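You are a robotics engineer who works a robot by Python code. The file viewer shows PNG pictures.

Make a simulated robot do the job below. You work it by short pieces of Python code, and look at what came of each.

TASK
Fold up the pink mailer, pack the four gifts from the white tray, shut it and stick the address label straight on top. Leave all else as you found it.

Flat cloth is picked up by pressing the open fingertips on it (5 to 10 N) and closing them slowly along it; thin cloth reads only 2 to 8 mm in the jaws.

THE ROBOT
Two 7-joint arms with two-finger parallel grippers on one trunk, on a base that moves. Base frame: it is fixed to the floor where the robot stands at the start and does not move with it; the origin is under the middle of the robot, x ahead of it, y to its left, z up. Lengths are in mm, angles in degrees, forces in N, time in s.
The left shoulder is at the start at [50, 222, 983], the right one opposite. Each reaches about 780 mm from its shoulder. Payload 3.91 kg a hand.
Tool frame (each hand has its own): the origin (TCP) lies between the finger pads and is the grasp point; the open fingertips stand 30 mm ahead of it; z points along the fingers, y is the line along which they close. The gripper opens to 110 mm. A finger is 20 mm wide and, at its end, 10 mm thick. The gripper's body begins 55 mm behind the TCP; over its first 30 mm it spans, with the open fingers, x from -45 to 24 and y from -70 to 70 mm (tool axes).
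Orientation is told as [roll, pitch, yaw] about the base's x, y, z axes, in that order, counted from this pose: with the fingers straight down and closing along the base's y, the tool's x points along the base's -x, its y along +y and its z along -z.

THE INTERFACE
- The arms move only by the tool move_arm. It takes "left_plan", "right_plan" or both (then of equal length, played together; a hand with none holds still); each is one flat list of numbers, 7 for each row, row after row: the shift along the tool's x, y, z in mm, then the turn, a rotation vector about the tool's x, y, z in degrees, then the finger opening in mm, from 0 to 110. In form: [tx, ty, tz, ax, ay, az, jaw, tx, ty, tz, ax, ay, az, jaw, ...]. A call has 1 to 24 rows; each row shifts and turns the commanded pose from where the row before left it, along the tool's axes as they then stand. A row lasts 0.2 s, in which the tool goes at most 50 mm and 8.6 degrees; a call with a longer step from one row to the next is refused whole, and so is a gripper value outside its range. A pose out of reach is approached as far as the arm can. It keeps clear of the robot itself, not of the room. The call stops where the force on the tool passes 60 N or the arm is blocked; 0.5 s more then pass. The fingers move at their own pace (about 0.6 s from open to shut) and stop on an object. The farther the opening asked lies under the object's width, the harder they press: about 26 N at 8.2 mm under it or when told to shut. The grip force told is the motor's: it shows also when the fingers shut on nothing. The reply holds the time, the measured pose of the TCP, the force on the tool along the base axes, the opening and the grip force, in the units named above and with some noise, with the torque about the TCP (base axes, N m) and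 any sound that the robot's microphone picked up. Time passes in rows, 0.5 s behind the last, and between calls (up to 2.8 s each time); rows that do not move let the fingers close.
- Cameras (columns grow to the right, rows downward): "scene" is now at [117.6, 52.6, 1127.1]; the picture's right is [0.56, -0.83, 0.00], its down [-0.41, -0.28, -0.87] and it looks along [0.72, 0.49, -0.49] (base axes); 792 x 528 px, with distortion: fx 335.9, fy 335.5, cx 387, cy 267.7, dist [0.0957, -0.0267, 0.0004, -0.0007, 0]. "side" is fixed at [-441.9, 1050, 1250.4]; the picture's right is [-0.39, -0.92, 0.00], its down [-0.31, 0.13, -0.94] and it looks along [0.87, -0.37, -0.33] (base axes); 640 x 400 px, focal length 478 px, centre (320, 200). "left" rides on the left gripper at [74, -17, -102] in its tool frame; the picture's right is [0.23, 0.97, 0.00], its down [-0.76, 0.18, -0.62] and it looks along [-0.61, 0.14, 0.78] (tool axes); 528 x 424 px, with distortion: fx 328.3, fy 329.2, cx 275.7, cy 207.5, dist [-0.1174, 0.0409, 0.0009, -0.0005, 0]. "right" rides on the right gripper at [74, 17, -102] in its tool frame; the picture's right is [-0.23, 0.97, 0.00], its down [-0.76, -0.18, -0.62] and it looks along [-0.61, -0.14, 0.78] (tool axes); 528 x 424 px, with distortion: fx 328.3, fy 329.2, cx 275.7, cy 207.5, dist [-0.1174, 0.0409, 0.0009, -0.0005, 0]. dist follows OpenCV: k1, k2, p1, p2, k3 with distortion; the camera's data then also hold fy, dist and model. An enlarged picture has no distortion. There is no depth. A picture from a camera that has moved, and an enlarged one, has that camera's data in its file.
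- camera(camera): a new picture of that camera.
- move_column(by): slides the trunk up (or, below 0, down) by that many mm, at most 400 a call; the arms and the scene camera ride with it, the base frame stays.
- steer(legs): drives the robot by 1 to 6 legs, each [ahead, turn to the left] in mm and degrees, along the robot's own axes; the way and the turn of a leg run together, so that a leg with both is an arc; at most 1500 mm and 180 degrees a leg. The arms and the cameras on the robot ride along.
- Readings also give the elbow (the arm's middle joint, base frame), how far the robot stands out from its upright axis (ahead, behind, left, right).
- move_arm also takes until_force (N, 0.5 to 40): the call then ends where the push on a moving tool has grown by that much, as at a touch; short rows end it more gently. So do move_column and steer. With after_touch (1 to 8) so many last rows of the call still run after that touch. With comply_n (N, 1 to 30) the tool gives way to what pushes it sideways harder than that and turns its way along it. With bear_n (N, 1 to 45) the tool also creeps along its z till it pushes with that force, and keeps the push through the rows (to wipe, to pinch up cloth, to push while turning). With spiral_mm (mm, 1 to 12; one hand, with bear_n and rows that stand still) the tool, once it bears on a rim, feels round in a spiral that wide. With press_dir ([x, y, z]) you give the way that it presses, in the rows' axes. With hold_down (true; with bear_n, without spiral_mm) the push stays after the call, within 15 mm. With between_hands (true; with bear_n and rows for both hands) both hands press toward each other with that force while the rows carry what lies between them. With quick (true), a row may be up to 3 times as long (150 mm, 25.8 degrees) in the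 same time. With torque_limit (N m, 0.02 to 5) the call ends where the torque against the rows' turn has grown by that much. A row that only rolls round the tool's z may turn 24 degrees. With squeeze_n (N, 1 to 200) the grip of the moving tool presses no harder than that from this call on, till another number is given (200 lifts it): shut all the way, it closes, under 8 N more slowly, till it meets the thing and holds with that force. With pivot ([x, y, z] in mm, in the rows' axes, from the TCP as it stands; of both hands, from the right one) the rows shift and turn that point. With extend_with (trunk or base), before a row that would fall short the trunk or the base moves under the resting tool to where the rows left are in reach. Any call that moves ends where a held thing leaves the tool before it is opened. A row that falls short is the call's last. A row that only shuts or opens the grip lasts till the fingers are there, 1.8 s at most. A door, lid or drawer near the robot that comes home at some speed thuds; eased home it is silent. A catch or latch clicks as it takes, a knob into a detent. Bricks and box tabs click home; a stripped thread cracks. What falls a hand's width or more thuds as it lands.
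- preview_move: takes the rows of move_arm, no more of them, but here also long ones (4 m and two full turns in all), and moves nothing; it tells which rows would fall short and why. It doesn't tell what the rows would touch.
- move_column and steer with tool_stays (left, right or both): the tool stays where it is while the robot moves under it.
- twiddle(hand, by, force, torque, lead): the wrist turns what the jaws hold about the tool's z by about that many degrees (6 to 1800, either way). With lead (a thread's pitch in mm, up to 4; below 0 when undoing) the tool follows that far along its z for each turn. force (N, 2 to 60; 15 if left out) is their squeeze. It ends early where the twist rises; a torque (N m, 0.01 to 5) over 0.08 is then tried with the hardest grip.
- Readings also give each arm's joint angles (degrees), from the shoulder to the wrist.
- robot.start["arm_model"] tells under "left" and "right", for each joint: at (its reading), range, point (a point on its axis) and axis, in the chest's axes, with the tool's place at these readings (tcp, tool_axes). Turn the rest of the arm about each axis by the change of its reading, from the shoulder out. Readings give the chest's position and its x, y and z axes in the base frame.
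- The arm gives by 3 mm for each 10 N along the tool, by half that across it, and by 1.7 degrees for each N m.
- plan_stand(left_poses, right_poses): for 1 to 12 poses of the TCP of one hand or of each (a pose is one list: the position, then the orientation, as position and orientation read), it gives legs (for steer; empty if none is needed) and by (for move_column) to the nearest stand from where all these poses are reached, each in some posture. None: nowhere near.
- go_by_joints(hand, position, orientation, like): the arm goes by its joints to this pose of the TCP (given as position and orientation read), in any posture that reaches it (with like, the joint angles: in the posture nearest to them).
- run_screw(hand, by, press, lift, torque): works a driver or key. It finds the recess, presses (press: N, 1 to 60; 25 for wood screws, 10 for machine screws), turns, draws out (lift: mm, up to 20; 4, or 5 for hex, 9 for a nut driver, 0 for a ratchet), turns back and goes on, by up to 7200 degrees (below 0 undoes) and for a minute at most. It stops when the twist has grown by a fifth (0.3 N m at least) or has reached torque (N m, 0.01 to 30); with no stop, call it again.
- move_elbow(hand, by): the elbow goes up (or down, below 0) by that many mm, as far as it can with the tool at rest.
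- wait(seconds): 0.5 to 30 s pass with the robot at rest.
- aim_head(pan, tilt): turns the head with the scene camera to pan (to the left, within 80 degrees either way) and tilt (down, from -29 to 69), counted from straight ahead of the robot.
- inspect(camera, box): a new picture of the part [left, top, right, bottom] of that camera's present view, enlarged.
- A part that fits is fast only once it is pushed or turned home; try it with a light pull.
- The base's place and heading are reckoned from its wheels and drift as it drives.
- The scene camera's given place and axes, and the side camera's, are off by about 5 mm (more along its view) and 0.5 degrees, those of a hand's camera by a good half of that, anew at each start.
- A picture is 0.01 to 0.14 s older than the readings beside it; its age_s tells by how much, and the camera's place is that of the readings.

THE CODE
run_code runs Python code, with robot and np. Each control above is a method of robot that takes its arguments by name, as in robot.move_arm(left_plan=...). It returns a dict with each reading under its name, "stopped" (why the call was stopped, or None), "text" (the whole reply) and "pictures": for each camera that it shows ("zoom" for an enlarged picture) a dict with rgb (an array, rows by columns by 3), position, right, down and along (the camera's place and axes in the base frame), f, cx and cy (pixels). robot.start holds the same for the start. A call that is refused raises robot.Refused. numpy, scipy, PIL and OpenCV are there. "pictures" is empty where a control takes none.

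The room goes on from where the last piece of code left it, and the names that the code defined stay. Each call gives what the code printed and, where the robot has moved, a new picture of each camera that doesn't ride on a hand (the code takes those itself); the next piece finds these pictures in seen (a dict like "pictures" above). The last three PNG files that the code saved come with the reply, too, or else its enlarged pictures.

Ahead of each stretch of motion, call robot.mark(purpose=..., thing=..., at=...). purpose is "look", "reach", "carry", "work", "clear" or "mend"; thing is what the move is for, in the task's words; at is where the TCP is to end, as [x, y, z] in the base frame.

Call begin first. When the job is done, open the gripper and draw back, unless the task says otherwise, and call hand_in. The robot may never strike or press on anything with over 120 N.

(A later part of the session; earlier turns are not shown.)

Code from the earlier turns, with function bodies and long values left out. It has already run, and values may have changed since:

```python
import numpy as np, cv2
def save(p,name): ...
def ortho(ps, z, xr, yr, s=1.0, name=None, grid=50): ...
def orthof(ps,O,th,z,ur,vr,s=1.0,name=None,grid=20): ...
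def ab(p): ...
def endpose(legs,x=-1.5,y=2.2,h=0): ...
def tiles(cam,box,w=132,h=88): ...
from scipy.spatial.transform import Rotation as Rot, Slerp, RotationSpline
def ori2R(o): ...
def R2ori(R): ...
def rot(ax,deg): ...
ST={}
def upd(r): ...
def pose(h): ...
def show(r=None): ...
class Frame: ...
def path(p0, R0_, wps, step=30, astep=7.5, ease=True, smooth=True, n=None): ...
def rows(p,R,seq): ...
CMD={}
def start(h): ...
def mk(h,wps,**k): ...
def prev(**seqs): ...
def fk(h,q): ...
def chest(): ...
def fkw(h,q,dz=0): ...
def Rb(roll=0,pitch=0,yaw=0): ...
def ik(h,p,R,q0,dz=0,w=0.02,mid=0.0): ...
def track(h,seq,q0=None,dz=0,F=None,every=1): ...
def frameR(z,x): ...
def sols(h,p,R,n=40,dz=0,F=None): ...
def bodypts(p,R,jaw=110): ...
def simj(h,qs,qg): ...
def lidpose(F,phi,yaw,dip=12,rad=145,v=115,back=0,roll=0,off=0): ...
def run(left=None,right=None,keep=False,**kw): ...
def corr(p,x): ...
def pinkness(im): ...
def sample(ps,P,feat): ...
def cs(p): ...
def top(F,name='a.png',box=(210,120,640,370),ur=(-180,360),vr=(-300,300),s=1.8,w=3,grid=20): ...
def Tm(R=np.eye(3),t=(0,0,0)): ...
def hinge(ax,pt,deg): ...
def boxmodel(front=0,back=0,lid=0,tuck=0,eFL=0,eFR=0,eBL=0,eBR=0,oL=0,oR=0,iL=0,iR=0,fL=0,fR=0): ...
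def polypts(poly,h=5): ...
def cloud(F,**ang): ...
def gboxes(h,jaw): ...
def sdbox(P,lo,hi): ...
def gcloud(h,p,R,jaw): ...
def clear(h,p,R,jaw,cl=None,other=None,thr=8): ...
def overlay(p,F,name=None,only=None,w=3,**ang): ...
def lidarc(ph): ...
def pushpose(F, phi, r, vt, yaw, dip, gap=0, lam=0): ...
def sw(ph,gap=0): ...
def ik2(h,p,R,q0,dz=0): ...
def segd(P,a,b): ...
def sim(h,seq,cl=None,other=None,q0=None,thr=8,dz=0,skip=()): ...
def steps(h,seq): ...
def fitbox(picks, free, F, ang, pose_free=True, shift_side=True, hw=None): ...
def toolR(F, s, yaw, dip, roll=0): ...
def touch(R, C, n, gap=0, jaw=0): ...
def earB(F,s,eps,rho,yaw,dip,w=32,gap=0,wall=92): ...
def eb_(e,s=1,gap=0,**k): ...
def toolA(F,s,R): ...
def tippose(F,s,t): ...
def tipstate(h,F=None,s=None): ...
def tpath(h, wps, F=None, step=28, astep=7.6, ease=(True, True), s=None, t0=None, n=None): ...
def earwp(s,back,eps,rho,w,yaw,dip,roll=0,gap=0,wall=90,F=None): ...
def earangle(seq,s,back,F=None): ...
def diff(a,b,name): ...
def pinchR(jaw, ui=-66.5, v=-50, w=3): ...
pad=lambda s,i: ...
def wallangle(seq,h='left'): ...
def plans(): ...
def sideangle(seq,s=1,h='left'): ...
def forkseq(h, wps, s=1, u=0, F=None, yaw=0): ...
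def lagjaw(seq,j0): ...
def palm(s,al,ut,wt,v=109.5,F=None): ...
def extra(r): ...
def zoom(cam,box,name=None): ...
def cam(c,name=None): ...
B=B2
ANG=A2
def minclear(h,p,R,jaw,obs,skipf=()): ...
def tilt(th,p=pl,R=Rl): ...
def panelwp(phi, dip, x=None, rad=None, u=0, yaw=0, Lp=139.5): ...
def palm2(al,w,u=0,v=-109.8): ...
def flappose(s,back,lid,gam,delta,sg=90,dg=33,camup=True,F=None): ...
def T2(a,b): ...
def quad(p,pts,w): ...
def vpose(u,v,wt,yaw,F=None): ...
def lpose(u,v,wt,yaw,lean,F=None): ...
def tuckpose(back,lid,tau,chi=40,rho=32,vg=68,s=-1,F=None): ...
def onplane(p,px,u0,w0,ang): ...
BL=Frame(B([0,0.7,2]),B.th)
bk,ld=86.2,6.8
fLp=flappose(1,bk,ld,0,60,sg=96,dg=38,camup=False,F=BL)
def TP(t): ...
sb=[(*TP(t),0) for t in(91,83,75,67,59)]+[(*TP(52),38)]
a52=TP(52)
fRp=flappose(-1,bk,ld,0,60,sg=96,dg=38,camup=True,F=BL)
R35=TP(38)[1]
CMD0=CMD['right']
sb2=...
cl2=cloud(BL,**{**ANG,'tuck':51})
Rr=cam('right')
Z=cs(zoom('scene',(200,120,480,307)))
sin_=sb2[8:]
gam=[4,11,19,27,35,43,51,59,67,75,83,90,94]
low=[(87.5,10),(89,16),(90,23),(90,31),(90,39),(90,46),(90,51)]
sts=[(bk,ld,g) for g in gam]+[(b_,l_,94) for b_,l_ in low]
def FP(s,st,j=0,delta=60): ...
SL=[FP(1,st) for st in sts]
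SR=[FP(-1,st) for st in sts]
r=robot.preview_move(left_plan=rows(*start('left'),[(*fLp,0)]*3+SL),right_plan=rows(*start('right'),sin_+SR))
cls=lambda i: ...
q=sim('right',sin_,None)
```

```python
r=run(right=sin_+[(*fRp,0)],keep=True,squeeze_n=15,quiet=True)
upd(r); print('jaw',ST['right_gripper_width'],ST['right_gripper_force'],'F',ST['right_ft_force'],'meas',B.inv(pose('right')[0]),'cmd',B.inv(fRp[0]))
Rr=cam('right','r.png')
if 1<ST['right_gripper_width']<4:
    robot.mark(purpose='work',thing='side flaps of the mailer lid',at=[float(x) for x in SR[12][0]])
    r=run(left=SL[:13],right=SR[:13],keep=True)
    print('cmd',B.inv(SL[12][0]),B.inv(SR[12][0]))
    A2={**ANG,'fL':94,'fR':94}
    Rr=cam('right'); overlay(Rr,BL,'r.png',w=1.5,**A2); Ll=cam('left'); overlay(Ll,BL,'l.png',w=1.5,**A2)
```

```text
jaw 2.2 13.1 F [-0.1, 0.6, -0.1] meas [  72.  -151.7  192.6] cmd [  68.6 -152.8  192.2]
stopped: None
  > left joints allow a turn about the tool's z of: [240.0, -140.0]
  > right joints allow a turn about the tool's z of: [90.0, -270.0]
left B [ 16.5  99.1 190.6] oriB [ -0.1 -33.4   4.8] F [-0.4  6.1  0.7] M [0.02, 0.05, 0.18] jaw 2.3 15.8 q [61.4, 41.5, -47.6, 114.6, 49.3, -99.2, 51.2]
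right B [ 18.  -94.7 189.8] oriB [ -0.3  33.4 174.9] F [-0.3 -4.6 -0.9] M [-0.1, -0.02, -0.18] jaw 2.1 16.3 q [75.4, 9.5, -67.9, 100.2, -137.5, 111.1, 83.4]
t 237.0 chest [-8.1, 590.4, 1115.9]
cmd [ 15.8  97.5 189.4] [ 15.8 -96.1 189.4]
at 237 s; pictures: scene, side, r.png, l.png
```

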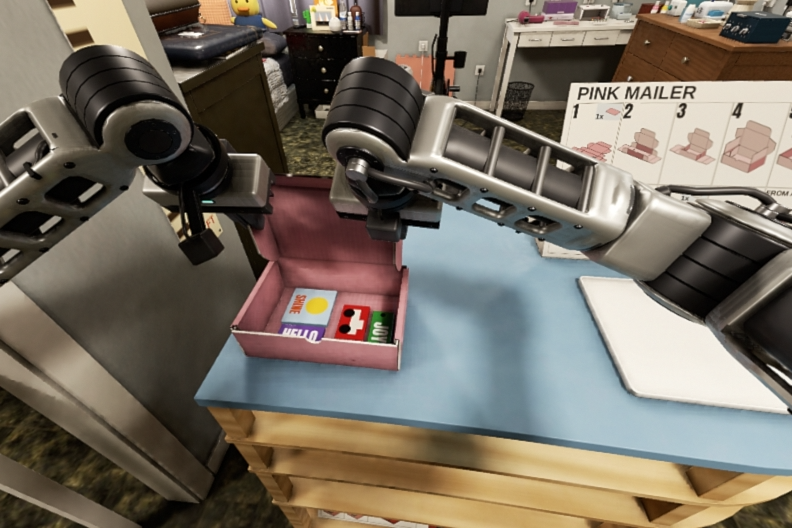

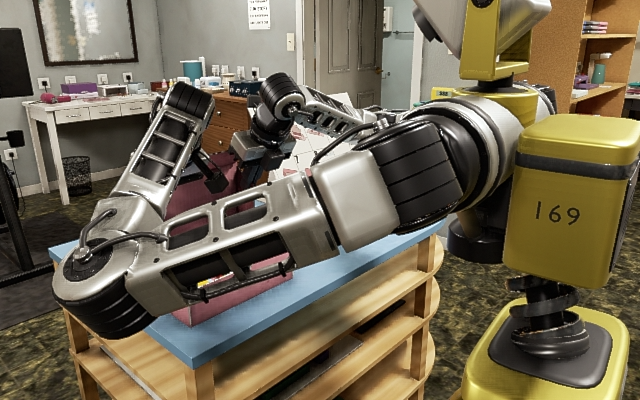

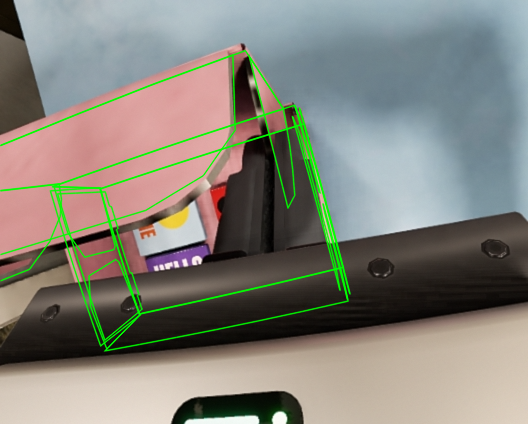

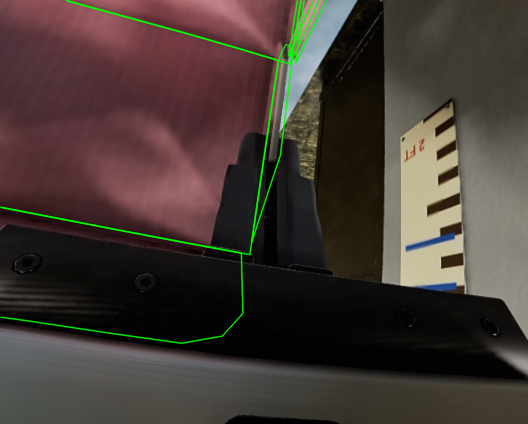

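```python
Z=cs(zoom('scene',(215,220,440,370))); overlay(Z,B,'a.png',only=('front','back','base','oL','oR','iL','iR'),**ANG); save(Z,'b.png')
Lz=zoom('left',(230,0,350,96),'l.png')
```

```text
at 237 s; pictures: a.png, b.png, l.png
```

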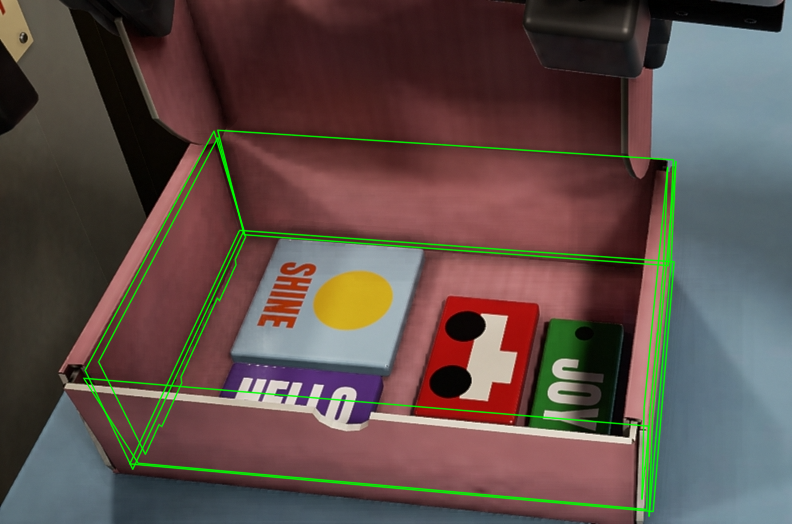

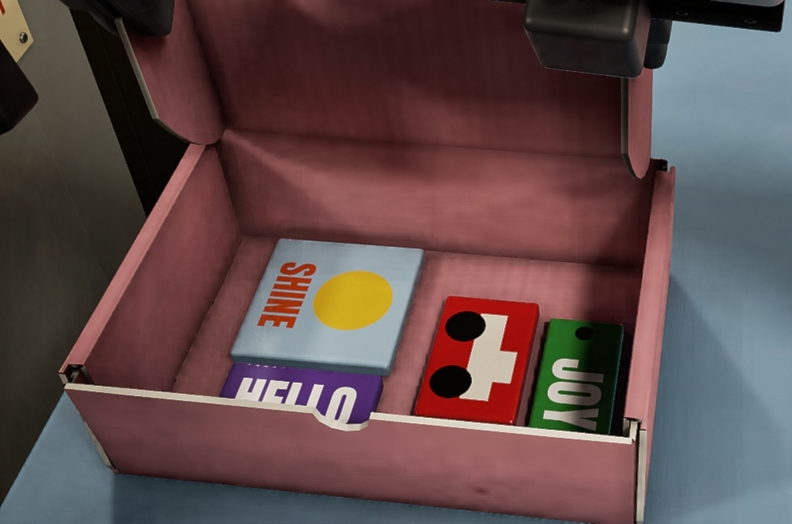

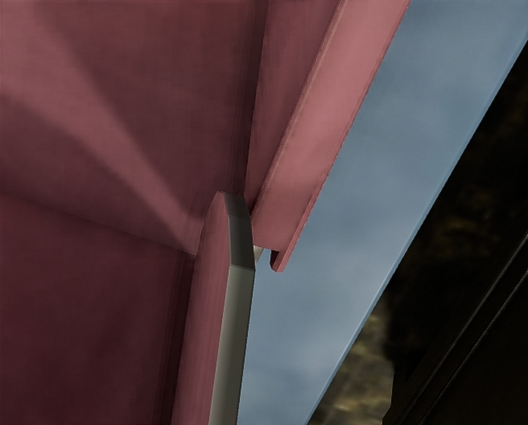

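```python
picks=[(Z,(66,386),'front',(-138.3,109.3,1.5)),(Z,(631,439),'front',(-138.3,-109.3,1.5)),(Z,(115,473),'base',(-72,112.5,1)),(Z,(241,235),'base',(69,104.2,3)),(Z,(222,128),'back',(139,99,3)),(Z,(190,145),'oL',(72,181,0)),(Z,(676,168),'oR',(72,-181,0))]
G,a=fitbox(picks,['front','back'],B,ANG)
overlay(Z,G,'a.png',only=('front','back','base','oL','oR','iL','iR','fL','fR'),**{**a,'fL':94,'fR':94})
```

```text
dpose [-5.3  5.  -0.2] side [ 0. -0. -0.] {'front': 85.5, 'back': 83.7}
res [0.7 0.9 2.8 2.3 2.7 5.8 2.5]
at 237 s; pictures: a.png
```

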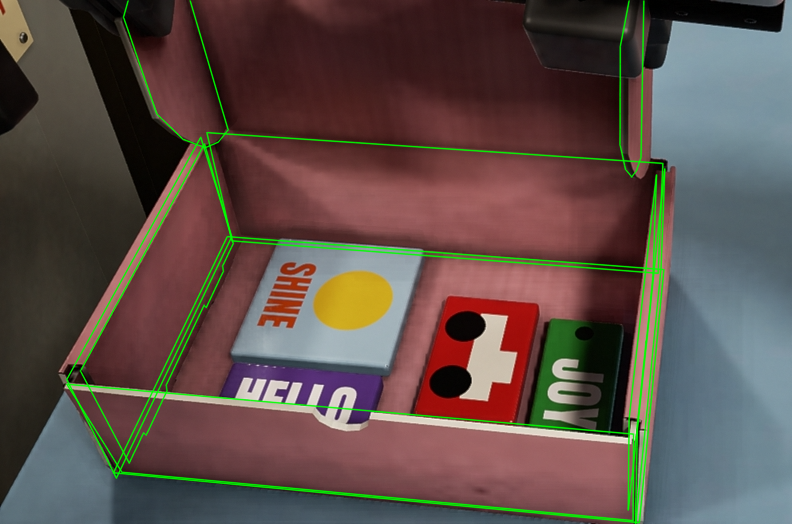

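```python
hl=B([73,0,70.5])
def swing(h,ang,oang,j=0,base=None):
    p,R=base or CMD[h]; tip=p+30*R[:,2]
    Q=B.R@rot('y',-ang)@B.R.T; Qo=B.R@rot('y',-oang)@B.R.T
    t2=hl+Q@(tip-hl); R2=Qo@R; return t2-30*R2[:,2],R2,j
angs=[3,9,16,23,30,37,43,48,50.5]
off={h:pose(h)[0]-CMD[h][0] for h in('left','right')}
def sw(h,a_):
    p,R,j=swing(h,a_,a_*47/50.5,base=(CMD[h][0]+off[h],CMD[h][1])); return p-off[h],R,j
SL2=[sw('left',a_) for a_ in angs]; SR2=[sw('right',a_) for a_ in angs]
print(B.inv(SL2[-1][0]+30*SL2[-1][1][:,2]),toolA(B,1,SL2[-1][1]))
Gc=cloud(G,**{**a,'lid':57,'fL':94,'fR':94})
sim('left',SL2[-1:],Gc,thr=9,skip=('fL/f','fL/F'))
r=prev(left=SL2,right=SR2)
if 'every row' in r['text']:
    robot.mark(purpose='work',thing='lid of the pink mailer',at=[float(x) for x in SR2[-1][0]])
    r=run(left=SL2,right=SR2,keep=True)
    Rr=cam('right','r.png'); Ll=cam('left','l.png')
    Zs=zoom('side',(120,150,330,330),'b.png')
```

```text
[-26.6  98.5  98.7] [92.  10.1 86.9]
l 0 ['tuck/body 7'] [ 26.  60. -67. 135. -35. -65.  93.]
{'left': 9, 'right': 9} every row is in reach
stopped: None
  > left joints allow a turn about the tool's z of: [300.0, -170.0]
  > right joints allow a turn about the tool's z of: [20.0, -330.0]
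left B [-57.3  99.1 107. ] oriB [-21.3 -79.8  24.2] F [-0.   7.2  2.1] M [-0.04, -0.23, 0.31] jaw 2.4 16.6 q [17.9, 58.0, -57.1, 135.4, -35.2, -63.3, 88.8]
right B [-53.5 -95.7 107.8] oriB [-21.9  80.  155.2] F [-0.7 -5.2  3.4] M [0.17, -0.12, -0.13] jaw 2.1 16.6 q [95.2, -9.8, -130.3, 113.7, -154.2, 115.9, 146.6]
t 239.2 chest [-7.9, 591.2, 1112.5]
at 239 s; pictures: scene, side, r.png, l.png, b.png
```

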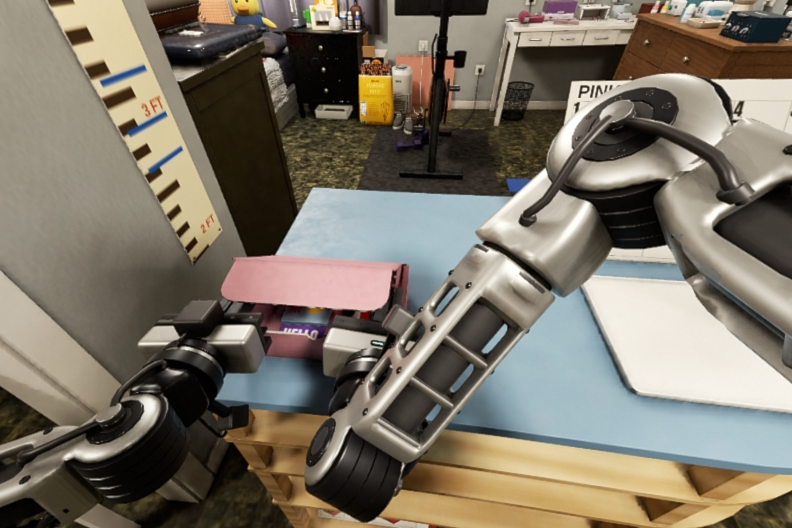

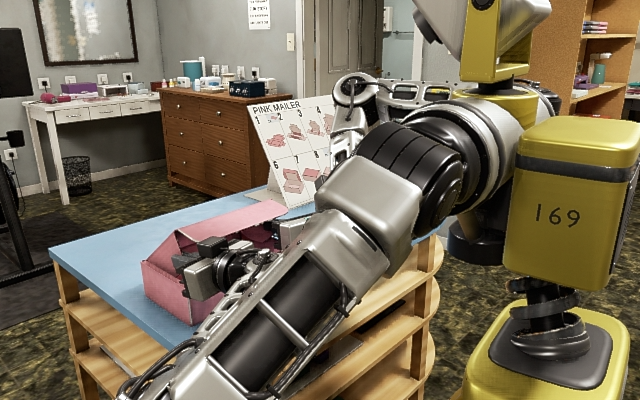

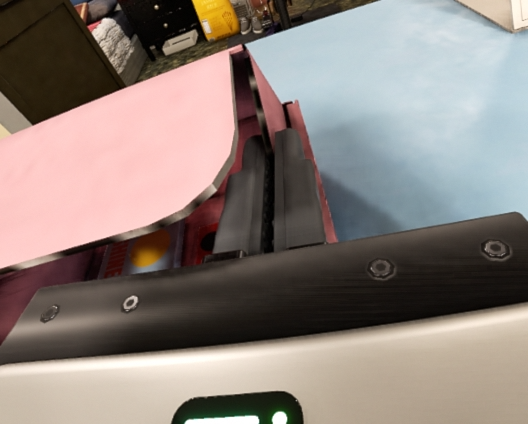

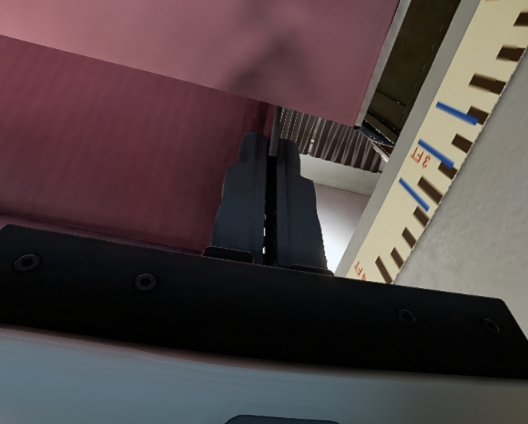

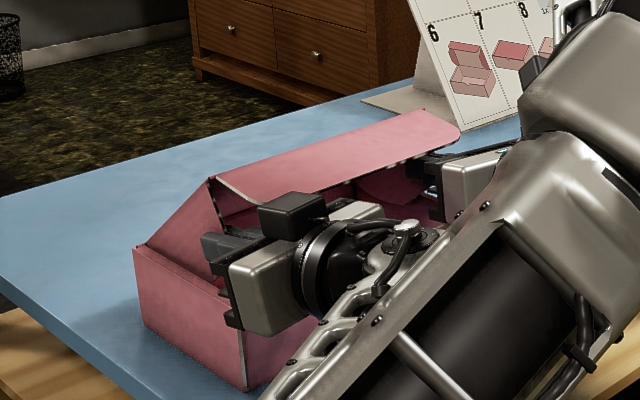

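```python
Z=cs(zoom('scene',(200,235,430,388),'b.png'))
G2=Frame(B([-4.5,2.5,1.5]),B.th)
A3={**ANG,'front':85,'back':86,'lid':55.5,'fL':94,'fR':94,'tuck':43}
overlay(Z,G2,'a.png',w=0,only=('lid','tuck','front','oR','back'),**A3)
overlay(Rr,G2,'r.png',w=0,only=('lid','tuck','front','oR','fR'),**A3)
```

```text
at 239 s; pictures: b.png, a.png, r.png
```

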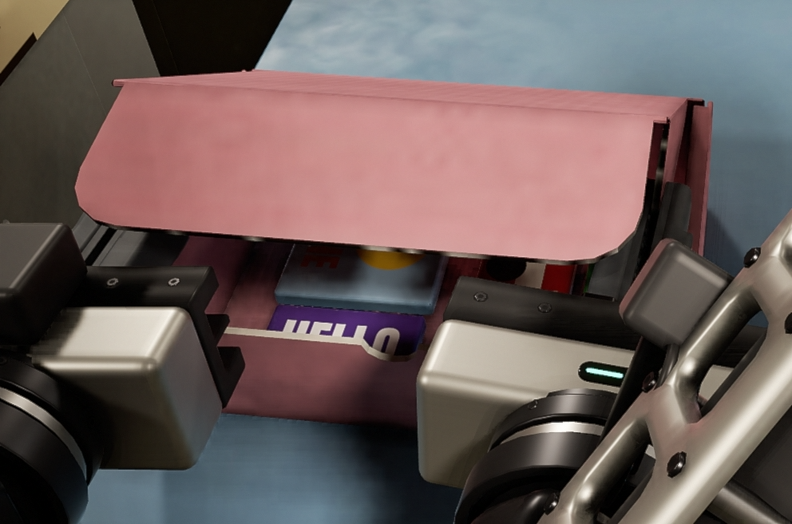

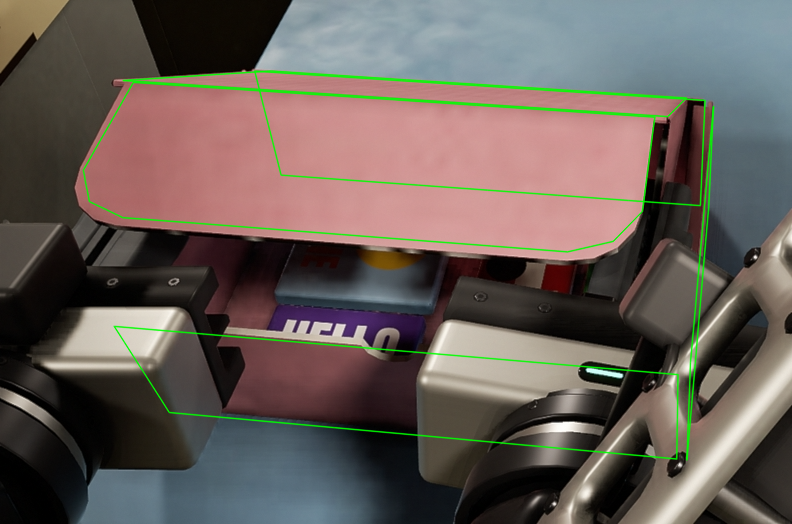

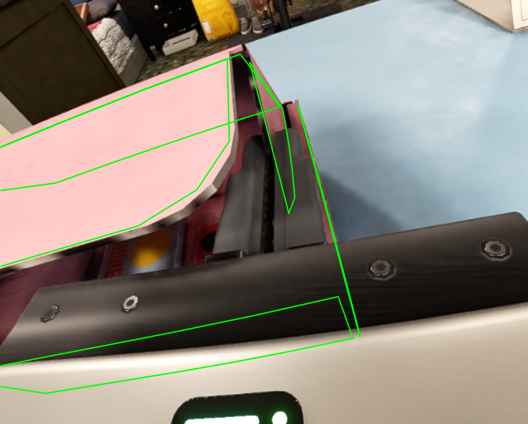

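```python
HU,HWz=70.7,69.8; V0=2.5
def touchpose(C,n,R,gap=0):
    # closed fingertips touching a face at C (B coords) whose outward normal is n; R in base frame
    Rb_=B.R.T@R; cs_=np.array([[x,y,0] for x in(-9,9) for y in(-9.5,9.5)],float)@Rb_.T; d=cs_@n
    wg=np.exp(-(d-d.min())/2); c=(cs_*wg[:,None]).sum(0)/wg.sum(); t=np.array(C)-c; t=t+n*(gap-((t+cs_-C)@n).min())
    return B(t)-30*R[:,2],R
def lidpt(al,s_,v):
    a_=np.radians(al); n=np.array([np.sin(a_),0,np.cos(a_)]); return np.array([HU-s_*np.cos(a_),v,HWz+s_*np.sin(a_)])+1.5*n,n
def tuckpt(al,tau,rho,v,Ll=136):
    a_=np.radians(al); t_=np.radians(al-tau); n=np.array([np.sin(t_),0,np.cos(t_)])
    return np.array([HU-Ll*np.cos(a_)-rho*np.cos(t_),v,HWz+Ll*np.sin(a_)+rho*np.sin(t_)])+1.5*n,n
print(toolA(B,-1,pose('right')[1]))
Rtop=toolR(B,-1,75,74,90)
pt=touchpose(*lidpt(38.5,72,-25),Rtop,gap=2)
p,R=CMD['right']
Rm1=toolR(B,-1,88,25,90); Rm2=toolR(B,-1,82,50,90)
sR3=mk('right',[(p-14*R[:,2],R,20),(p-36*R[:,2]+B.R@[0,-4,2],R,20),(B([-92,-140,135]),Rm1,10),(B([-45,-135,205]),Rm2,0),(B([18,-50,190]),Rtop,0),(pt[0]+B.R@[3,0,14],Rtop,0),(*pt,0)],step=32)
Gc=cloud(G2,**A3); pL,RL=pose('left')
q=sim('right',sR3,Gc,other=('left',pL,RL,3),thr=9)
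r=prev(right=[(p,R,20)]+sR3)
for x in sR3: print(B.inv(x[0]+30*x[1][:,2]).round(0),x[2],end=' ')
```

```text
[92.6  9.3 93.8]
r 0 ['fR/f- 7', 'j6=115'] 
r 1 ['j6=115'] 
r 2 ['j6=110'] 
r 12 ['lid/f- 2'] [ 106.    2. -107.   80.  -86.   71.   68.]
{'right': 14} every row is in reach
[-42. -97. 103.] 20 [ -64. -105.  110.] 10 [ -67. -127.  115.] 10 [ -64. -139.  123.] 0 [ -55. -141.  141.] 0 [ -43. -139.  164.] 0 [ -31. -135.  180.] 0 [ -20. -126.  181.] 0 [  -2. -102.  176.] 0 [ 16. -72. 169.] 0 [ 26. -47. 161.] 0 [ 30. -29. 135.] 0 [ 27. -29. 120.] 0
at 239 s; pictures: scene, side
```

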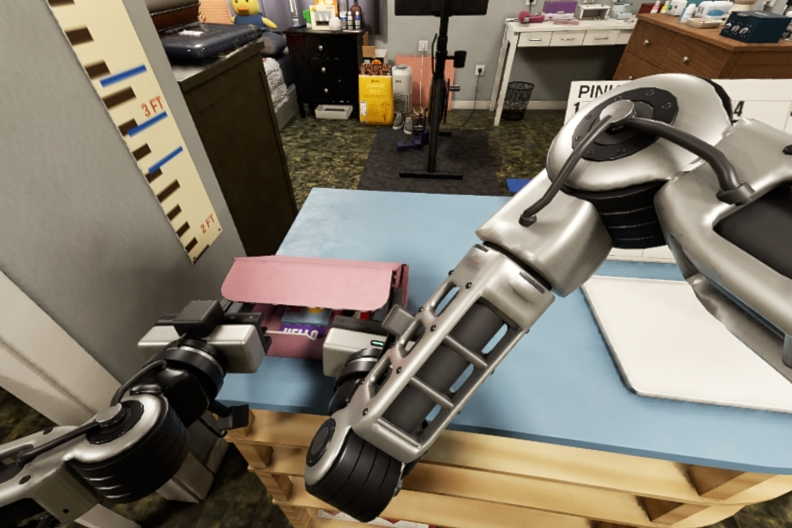

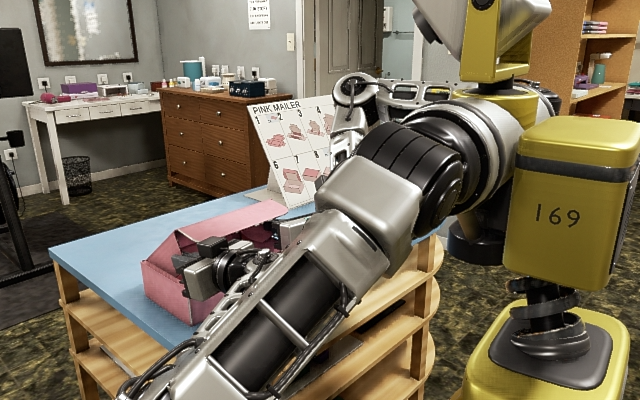

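```python
pre=[(p,R,20),(p-12*R[:,2],R,20),(p-32*R[:,2],R,20)]
CMD['right']=pre[-1][:2]
sR3=pre+mk('right',[(p-43*R[:,2]+B.R@[0,-16,3],R,20),(B([-95,-140,135]),Rm1,10),(B([-45,-135,205]),Rm2,0),(B([18,-50,190]),Rtop,0),(pt[0]+B.R@[3,0,14],Rtop,0),(*pt,0)],step=30,ease=False)
CMD['right']=(p,R)
sR3=sR3[:-1]+[(pt[0]+B.R@[1.5,0,8],Rtop,0),(*pt,0)]
q=sim('right',sR3,Gc,other=('left',pL,RL,3),thr=7)
for x in sR3: print(B.inv(x[0]+30*x[1][:,2]).round(0),x[2],end=' ')
r=prev(right=sR3)
if 'every row' in r['text'] and steps('right',sR3)[1]<8.6:
    robot.mark(purpose='reach',thing='lid of the pink mailer',at=[float(x) for x in pt[0]])
    r=run(right=sR3,keep=True,squeeze_n=200)
    print('cmd',B.inv(pt[0]))
    Z=cs(zoom('scene',(200,235,430,388))); overlay(Z,G2,'a.png',w=0,only=('lid','tuck','front','oR','back'),**A3)
    Rr=cam('right','r.png'); Zs=zoom('side',(120,150,330,330),'b.png')
```

```text
r 0 ['fR/f- 7', 'j6=113'] 
r 1 ['fR/f- 7', 'j6=115'] 
r 2 ['j6=115'] 
r 3 ['j6=115'] 
r 4 ['j6=110'] 
r 15 ['lid/f- 2'] [ 106.    2. -108.   80.  -85.   70.   68.]
[-26. -97. 100.] 20 [-38. -97. 102.] 20 [-58. -96. 106.] 20 [ -71. -116.  112.] 10 [ -72. -131.  116.] 10 [ -67. -139.  123.] 0 [ -58. -141.  139.] 0 [ -45. -140.  162.] 0 [ -32. -136.  180.] 0 [ -21. -128.  181.] 0 [  -6. -107.  177.] 0 [ 11. -80. 171.] 0 [ 24. -54. 164.] 0 [ 30. -34. 148.] 0 [ 28. -29. 128.] 0 [ 27. -29. 120.] 0 {'right': 16} every row is in reach
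stopped: None
  > right joints allow a turn about the tool's z of: [120.0, -240.0]
left B [-57.   97.  106.3] oriB [-19.2 -79.7  21. ] F [-0.1  1.   2.6] M [0.07, -0.17, -0.13] jaw 2.3 16.2 q [17.8, 58.2, -57.3, 135.1, -35.4, -62.0, 88.8]
right B [ 21.  -30.  149.4] oriB [   0.1   16.1 -165.1] F [ 0.1 -0.5 -0.1] M [0.06, 0.0, 0.01] jaw 0.0 18.5 q [108.1, 0.8, -110.7, 78.9, -82.9, 67.9, 67.9]
t 243.1 chest [-6.4, 590.2, 1114.6]
cmd [ 18.8 -30.8 149.1]
at 243 s; pictures: scene, side, a.png, r.png, b.png
```

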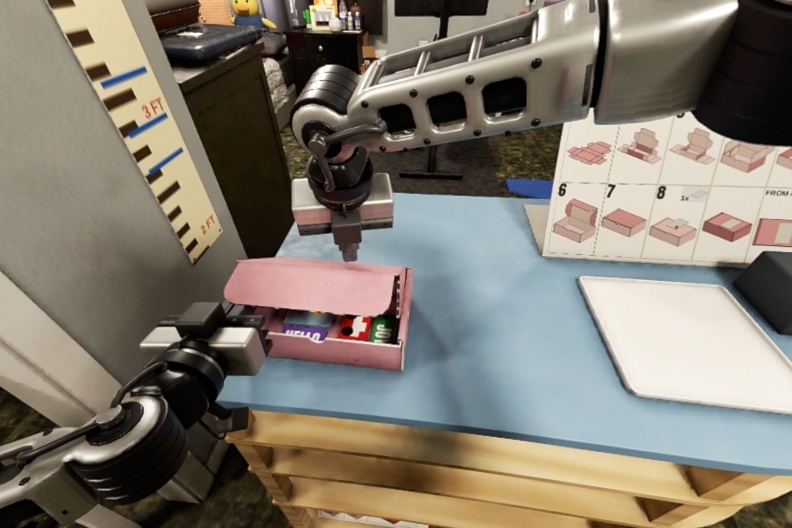

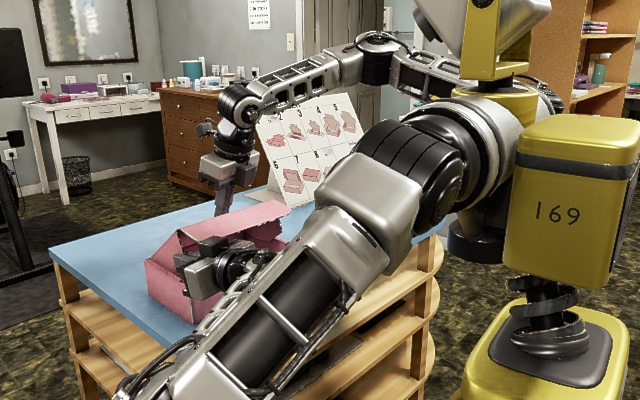

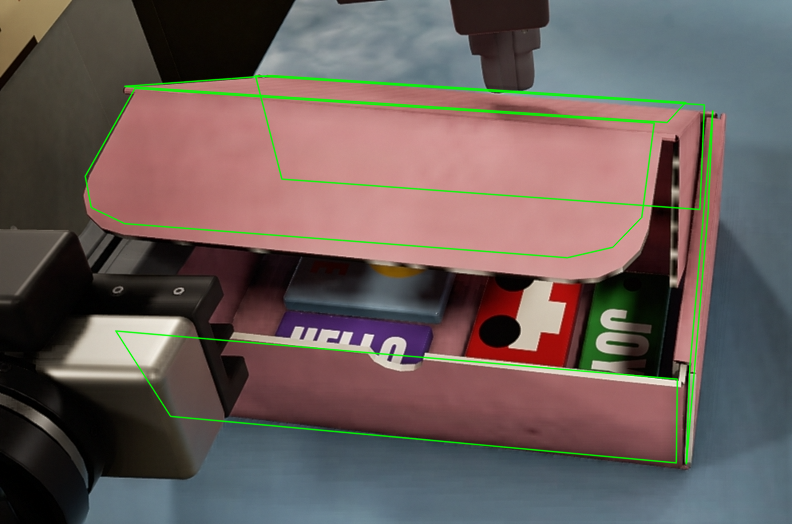

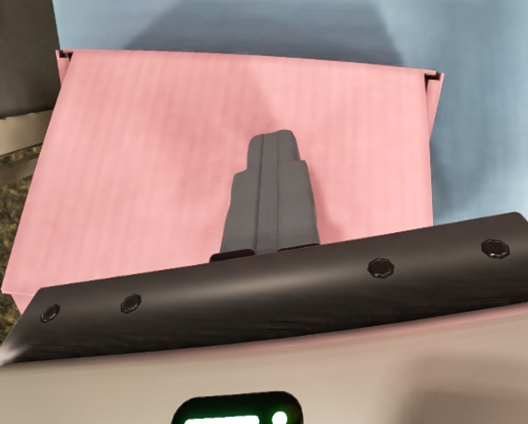

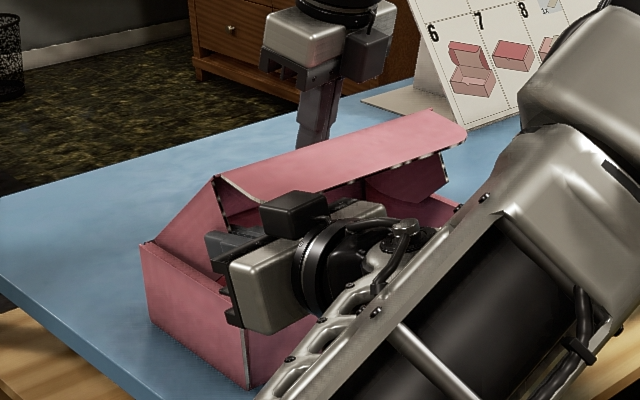

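```python
picks=[(Z,(676,138),'lid',(274,-101.5,0)),(Z,(126,89),'lid',(274,101.5,0)),(Z,(700,112),'lid',(137.5,-101.5,0)),(Z,(679,382),'front',(-138.3,-109.3,1.5)),(Z,(688,466),'base',(-72,-112.5,0)),(Z,(580,279),'tuck',(336,-74,0)),(Z,(130,239),'tuck',(336,74,0)),(Z,(724,115),'oR',(72,-180,0)),
(Rr,(73,50),'lid',(137.5,101.5,0)),(Rr,(424,70),'lid',(137.5,-101.5,0)),(Rr,(55,51),'oL',(72,180,0)),(Rr,(445,74),'oR',(72,-180,0)),(Rr,(3,291),'lid',(274,101.5,0))]
G3,a3=fitbox(picks,['front','back','lid','tuck'],G2,{**A3,'fL':88,'fR':88})
print('G3 in B',B.inv(G3.o),G3.th-B.th)
overlay(Z,G3,'a.png',w=0,only=('lid','tuck','front','oR','back','fR'),**a3); overlay(Rr,G3,'r.png',w=0,only=('lid','oL','oR'),**a3)
```

```text
dpose [ 3.9 -4.3 -1.6] side [ 0. -0. -0.] {'front': 82.0, 'back': 89.0, 'lid': 53.8, 'tuck': 44.0}
res [0.8 2.3 2.7 1.1 1.  3.6 0.7 2.7 1.1 1.8 0.9 1.6 0.8]
G3 in B [-0.6 -1.8  1.5] -1.6387221746349923
at 243 s; pictures: a.png, r.png
```

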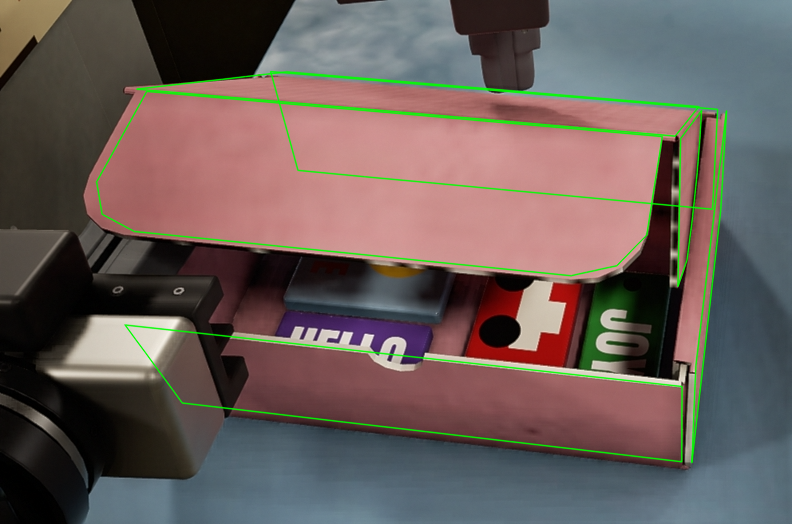

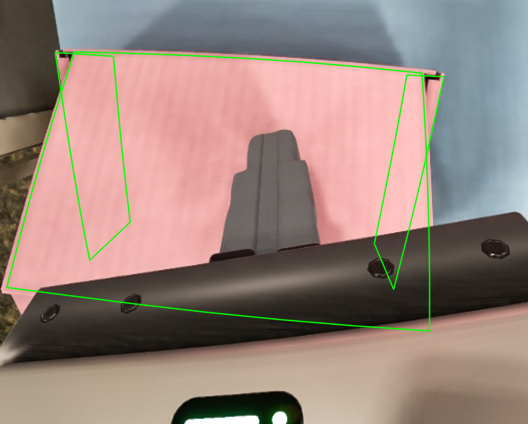

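```python
def lidpt(al,s_,v,hu=71):
    a_=np.radians(al); n=np.array([np.sin(a_),0,np.cos(a_)]); return np.array([hu+0.028*v-s_*np.cos(a_),v,HWz+s_*np.sin(a_)])+1.5*n,n
def tuckpt(al,tau,rho,v,Ll=136.5,hu=71):
    a_=np.radians(al); t_=np.radians(al-tau); n=np.array([np.sin(t_),0,np.cos(t_)])
    return np.array([hu+0.028*v-Ll*np.cos(a_)-rho*np.cos(t_),v,HWz+Ll*np.sin(a_)+rho*np.sin(t_)])+1.5*n,n
vL=38
ST_=[(37,44,47,42,38),(37,54,47,42,37),(37,66,47,42,35),(37,78,47,43,33),(36.5,90,47,44,31),(34,98,46,45,29),(30,103,45,45,27),(26,104,42,45,26),(22,103,35,45,25),(18,101,26,45,25)]
PL=[(*touchpose(*tuckpt(al,tau,rho,vL),toolR(B,1,y_,d_,90)),0) for al,tau,rho,y_,d_ in ST_]
PR=[(*touchpose(*lidpt(al,72,18),Rtop),0) for al,*_ in ST_]
p,R=CMD['left']; print(toolA(B,1,R))
preL=[(p,R,20),(p-12*R[:,2],R,20),(p-32*R[:,2],R,20)]
CMD['left']=preL[-1][:2]
Ra,Rb2=toolR(B,1,78,18,88),toolR(B,1,58,30,90)
def tp_(t,R): return B(t)-30*R[:,2],R
sL3=preL+mk('left',[(*tp_([-68,122,114],toolR(B,1,86,13,88)),20),(*tp_([-74,135,140],Ra),10),(*tp_([-80,120,178],Rb2),0),(PL[0][0]+B.R@[0,14,17],PL[0][1],0),(PL[0][0]+B.R@[0,0,4],PL[0][1],0)],step=28,ease=False)
CMD['left']=(p,R)
Gc=cloud(G3,**a3)
q=sim('left',sL3,Gc,other=('right',*PR[0][:2],0),thr=8)
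for x in sL3: print(B.inv(x[0]+30*x[1][:,2]).round(0),x[2],end=' ')
print()
q=sim('left',PL,lambda i:cloud(G3,**{**a3,'lid':91-ST_[i][0],'tuck':ST_[i][1]}),other=lambda i:('right',*PR[i][:2],0),q0=q,thr=10,skip=('tuck/f',))
sim('right',PR,lambda i:cloud(G3,**{**a3,'lid':91-ST_[i][0],'tuck':ST_[i][1]}),thr=8,skip=('lid/f',))
for x in PL: print(B.inv(x[0]+30*x[1][:,2]).round(0),end=' ')
r=robot.preview_move(left_plan=rows(*start('left'),sL3+PL[1::2])); print(r['text'],len(sL3))
```

```text
[92.  10.1 86.9]
l 0 ['tuck/body 5', 'fL/f+ 4'] 
l 1 ['fL/f+ 4', 'j4=137'] 
l 2 ['j4=141'] 
l 3 ['j4=143'] 
l 4 ['j4=144', 'ERR 4'] 
l 5 ['j4=144', 'ERR 5'] 
l 6 ['j4=144'] 
l 7 ['j4=142'] 
l 8 ['j4=139'] 
l 9 ['j4=138'] 
l 10 ['j4=137'] 
l 11 ['tuck/f+ 4', 'j4=138'] [-27. 128.  11. 138.  -6.  -2. 108.]
[-27.  99.  99.] 20 [-38.  98. 101.] 20 [-58.  97. 104.] 20 [-67. 120. 112.] 20 [-73. 134. 131.] 10 [-75. 133. 149.] 0 [-76. 129. 165.] 0 [-78. 124. 176.] 0 [-81. 117. 178.] 0 [-81.  89. 176.] 0 [-82.  53. 173.] 0 [-83.  31. 159.] 0 
l 0 ['j4=138'] 
l 1 ['j4=138'] 
l 2 ['j4=137'] 
l 3 ['j4=137'] 
l 6 ['j1=-63'] 
l 7 ['front/f- 5', 'j1=-65'] 
l 8 ['front/f- 1', 'j1=-63'] 
l 9 ['front/f- 0', 'j1=-60'] [-60. 121.  18. 131. -64. -25. 144.]
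r 9 [] [  99.   -6. -103.   72.  -93.   74.   71.]
[-83.  31. 155.] [-84.  29. 147.] [-82.  28. 138.] [-77.  28. 130.] [-72.  29. 120.] [-69.  30. 108.] [-68.  32.  94.] [-69.  33.  85.] [-70.  33.  82.] [-71.  33.  81.] left hand would fall short: row 5, 6, 7, 8 (row 5: joint 4 at its end (1 is at the shoulder); short by 19.0 mm and 5.0 degrees; another posture of the arm reaches the last pose; with extend_with the robot looks for a place from which the rows are in reach) 12
at 243 s; pictures: scene, side
```

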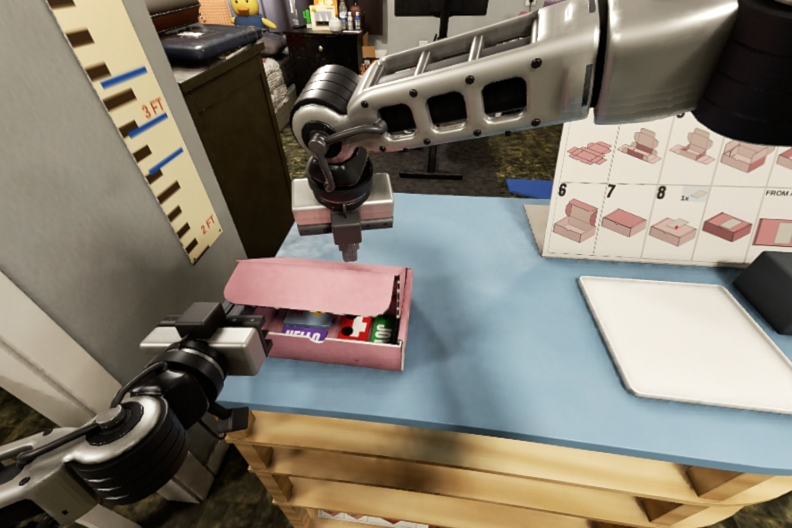

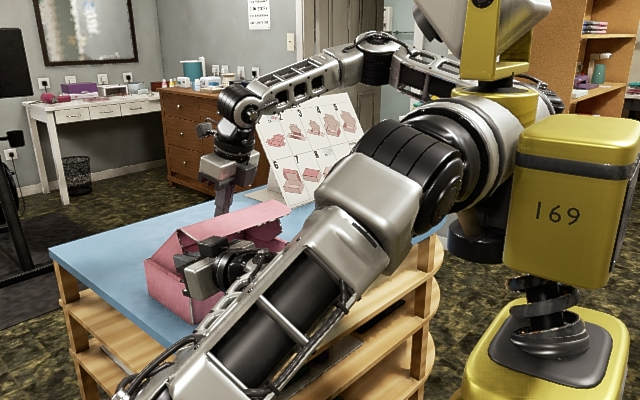

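```python
vL=40
ST_=[(37,44,47,22,36),(37,54,47,22,35),(37,66,47,23,34),(37,78,47,24,32),(36.5,90,47,25,30),(34,98,46,26,28),(30,103,44,27,26),(26,103,39,27,25),(22,101,33,27,25)]
PL=[(*touchpose(*tuckpt(al,tau,rho,vL),toolR(B,1,y_,d_,90)),0) for al,tau,rho,y_,d_ in ST_]
PR=[(*touchpose(*lidpt(al,72,18),Rtop),0) for al,*_ in ST_]
p,R=CMD['left']
preL=[(p,R,20),(p-12*R[:,2],R,20),(p-30*R[:,2],R,20)]
CMD['left']=preL[-1][:2]
sL3=preL+mk('left',[(*tp_([-63,116,106],toolR(B,1,84,10,88)),20),(*tp_([-66,140,116],toolR(B,1,68,12,88)),10),(*tp_([-72,142,150],toolR(B,1,48,20,90)),0),(*tp_([-80,118,178],toolR(B,1,32,30,90)),0),(PL[0][0]+B.R@[0,16,17],PL[0][1],0),(PL[0][0]+B.R@[0,0,4],PL[0][1],0)],step=30,astep=8,ease=False)
CMD['left']=(p,R)
q=sim('left',sL3,Gc,other=('right',*PR[0][:2],0),thr=8)
for x in sL3: print(B.inv(x[0]+30*x[1][:,2]).round(0),x[2],end=' ')
print()
q=sim('left',PL,lambda i:cloud(G3,**{**a3,'lid':91-ST_[i][0],'tuck':ST_[i][1]}),other=lambda i:('right',*PR[i][:2],0),q0=q,thr=10,skip=('tuck/f',))
for x in PL: print(B.inv(x[0]+30*x[1][:,2]).round(0),end=' ')
r=robot.preview_move(left_plan=rows(*start('left'),sL3+PL)); print(r['text'],len(sL3),steps('left',sL3+PL))
```

```text
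l 0 ['tuck/body 5', 'fL/f+ 4'] 
l 1 ['fL/f+ 4', 'j4=137'] 
l 2 ['j4=140'] 
l 3 ['j4=140'] 
l 4 ['j4=138'] 
l 7 ['j7=172'] 
l 8 ['j7=172', 'ERR 10'] 
l 9 ['j7=172', 'ERR 18'] 
l 10 ['j7=172', 'ERR 25'] 
l 14 ['tuck/f+ 4'] [-41. 115.  27. 125. -27.  26. 111.]
[-27.  99.  99.] 20 [-38.  98. 101.] 20 [-56.  98. 104.] 20 [-63. 114. 106.] 20 [-65. 128. 109.] 10 [-66. 139. 114.] 10 [-67. 142. 122.] 0 [-69. 143. 134.] 0 [-71. 142. 147.] 0 [-74. 139. 160.] 0 [-77. 128. 174.] 0 [-80. 115. 178.] 0 [-83.  88. 176.] 0 [-86.  56. 173.] 0 [-86.  33. 160.] 0 
l 5 ['j1=-61'] 
l 6 ['j1=-65'] 
l 7 ['j1=-66'] 
l 8 ['front/f- 8', 'j1=-64'] [-64. 115.  30. 119.  24.  19.  48.]
[-86.  33. 156.] [-88.  32. 147.] [-85.  32. 138.] [-80.  32. 130.] [-74.  32. 121.] [-70.  33. 111.] [-69.  35.  99.] [-69.  35.  93.] [-71.  36.  88.] left hand would fall short: row 9, 10, 11, 12, 23, 24 (row 9: joint 7 at its end (1 is at the shoulder); short by 14.0 mm and 7.0 degrees; another posture of the arm reaches the last pose; with extend_with the robot looks for a place from which the rows are in reach) 15 (np.float64(31.87319729804338), np.float64(7.424361319332458))
at 243 s; pictures: scene, side
```

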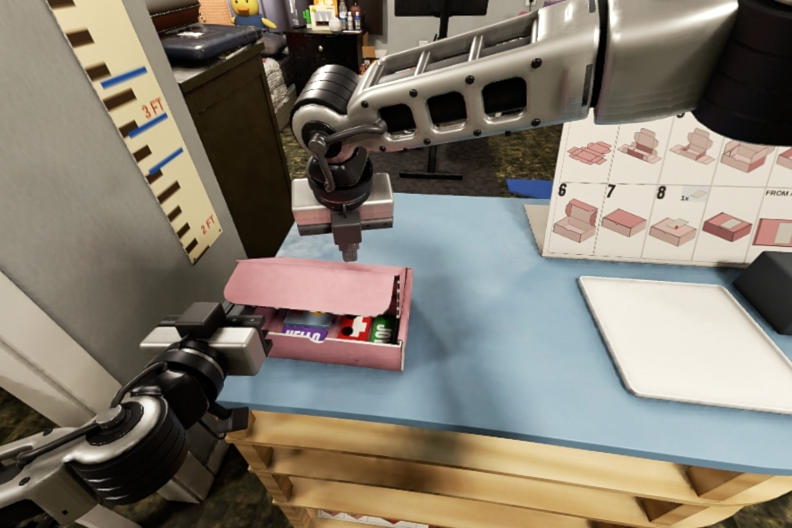

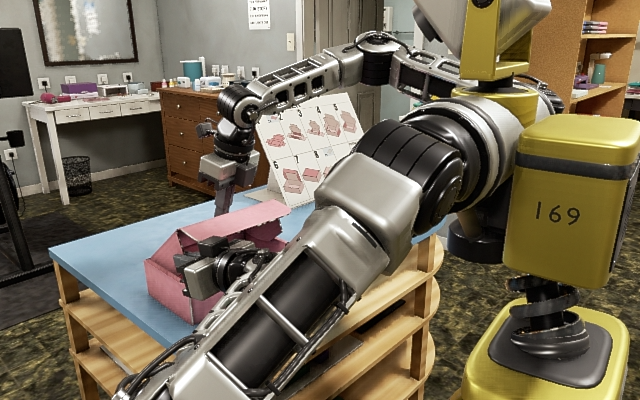

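```python
def planL(rl,dp,yw):
    ST_=[(37,44,47),(37,54,47),(37,66,47),(37,78,47),(36.5,90,47),(34,98,46),(30,103,44),(26,103,39),(22,101,33)]
    PL=[(*touchpose(*tuckpt(al,tau,rho,vL),toolR(B,1,yw+0.6*i,dp-0.8*i,rl)),0) for i,(al,tau,rho) in enumerate(ST_)]
    p,R=CMD['left']; preL=[(p,R,20),(p-12*R[:,2],R,20),(p-30*R[:,2],R,20)]
    CMD['left']=preL[-1][:2]
    s=preL+mk('left',[(*tp_([-62,120,107],toolR(B,1,86,13,88)),20),(*tp_([-60,165,122],toolR(B,1,72,27,88)),10),(*tp_([-64,165,162],toolR(B,1,52,43,(88+rl)/2)),0),(*tp_([-78,116,184],toolR(B,1,yw+9,dp,rl)),0),(PL[0][0]+B.R@[0,16,17],PL[0][1],0),(PL[0][0]+B.R@[0,0,4],PL[0][1],0)],step=34,astep=8.2,ease=False)
    CMD['left']=(p,R); return s,PL,ST_
for rl,dp,yw in[(90,52,20),(70,52,20),(90,58,15)]:
    s,PL,ST_=planL(rl,dp,yw); print('---',rl,dp,yw,len(s))
    q=sim('left',s[2:],Gc,other=('right',*PR[0][:2],0),thr=8)
    q=sim('left',PL,lambda i:cloud(G3,**{**a3,'lid':91-ST_[i][0],'tuck':ST_[i][1]}),other=lambda i:('right',*PR[i][:2],0),q0=q,thr=10,skip=('tuck/f',))
    r=robot.preview_move(left_plan=rows(*start('left'),(s+PL[::2])[:24])); print(r['text'])
```

```text
--- 90 52 20 16
l 0 ['j4=140'] 
l 1 ['j4=142'] 
l 2 ['j4=141'] 
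l 3 ['j4=138'] 
l 13 ['tuck/f+ 4', 'o_body2/body 4'] [-31. 136.  20. 123. -22.  27. 116.]
l 0 ['o_body2/body 3'] 
l 1 ['o_body2/body 3'] 
l 2 ['o_body/body 4', 'o_body2/body 4'] 
l 3 ['o_body/body -0', 'o_body2/body 6'] 
l 4 ['o_body/body 0', 'o_body2/body 5'] 
l 5 ['o_body/body 2'] 
l 6 ['o_body/body 3'] 
l 7 ['o_body/body 5'] 
l 8 ['front/f- 6', 'o_body/body 5'] [-51. 126.  26. 122. -34.  16. 117.]
every row is in reach
--- 70 52 20 15
l 0 ['j4=140'] 
l 1 ['j4=142'] 
l 2 ['j4=141'] 
l 3 ['j4=138'] 
l 12 ['tuck/f+ 4'] [-31. 137.  19. 123. -18.  27. 133.]
l 0 ['o_body2/body 6'] 
l 1 ['o_body2/body 5'] 
l 2 ['o_body/body 8', 'o_body2/body 6'] 
l 3 ['o_body/body 3', 'o_body2/body 9'] 
l 4 ['o_body/body 6'] 
l 5 ['o_body/body 7'] 
l 6 ['o_body/body 7'] 
l 7 ['o_body/body 7'] 
l 8 ['front/f+ 6', 'o_body/body 7'] [-51. 126.  25. 122. -34.  16. 136.]
every row is in reach
--- 90 58 15 17
l 0 ['j4=140'] 
l 1 ['j4=142'] 
l 2 ['j4=141'] 
l 3 ['j4=138'] 
l 14 ['tuck/f+ 4', 'o_body2/body -6'] [-35. 136.  27. 120. -33.  35. 125.]
l 0 ['o_body/body 9', 'o_body2/body -7'] 
l 1 ['o_body/body 5', 'o_body2/body -6'] 
l 2 ['o_body/body -3', 'o_body2/body -5'] 
l 3 ['o_body/body -10', 'o_body2/body -4'] 
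l 4 ['o_body/body -9', 'o_body2/body -4'] 
l 5 ['o_body/body -7', 'o_body2/body 3'] 
l 6 ['o_body/body -4', 'o_body2/body 10'] 
l 7 ['o_body/body -4'] 
l 8 ['front/f- 8', 'lid/F+ 8', 'o_body/body -3'] [-52. 128.  30. 119. -43.  24. 125.]
every row is in reach
at 243 s; pictures: scene, side
```

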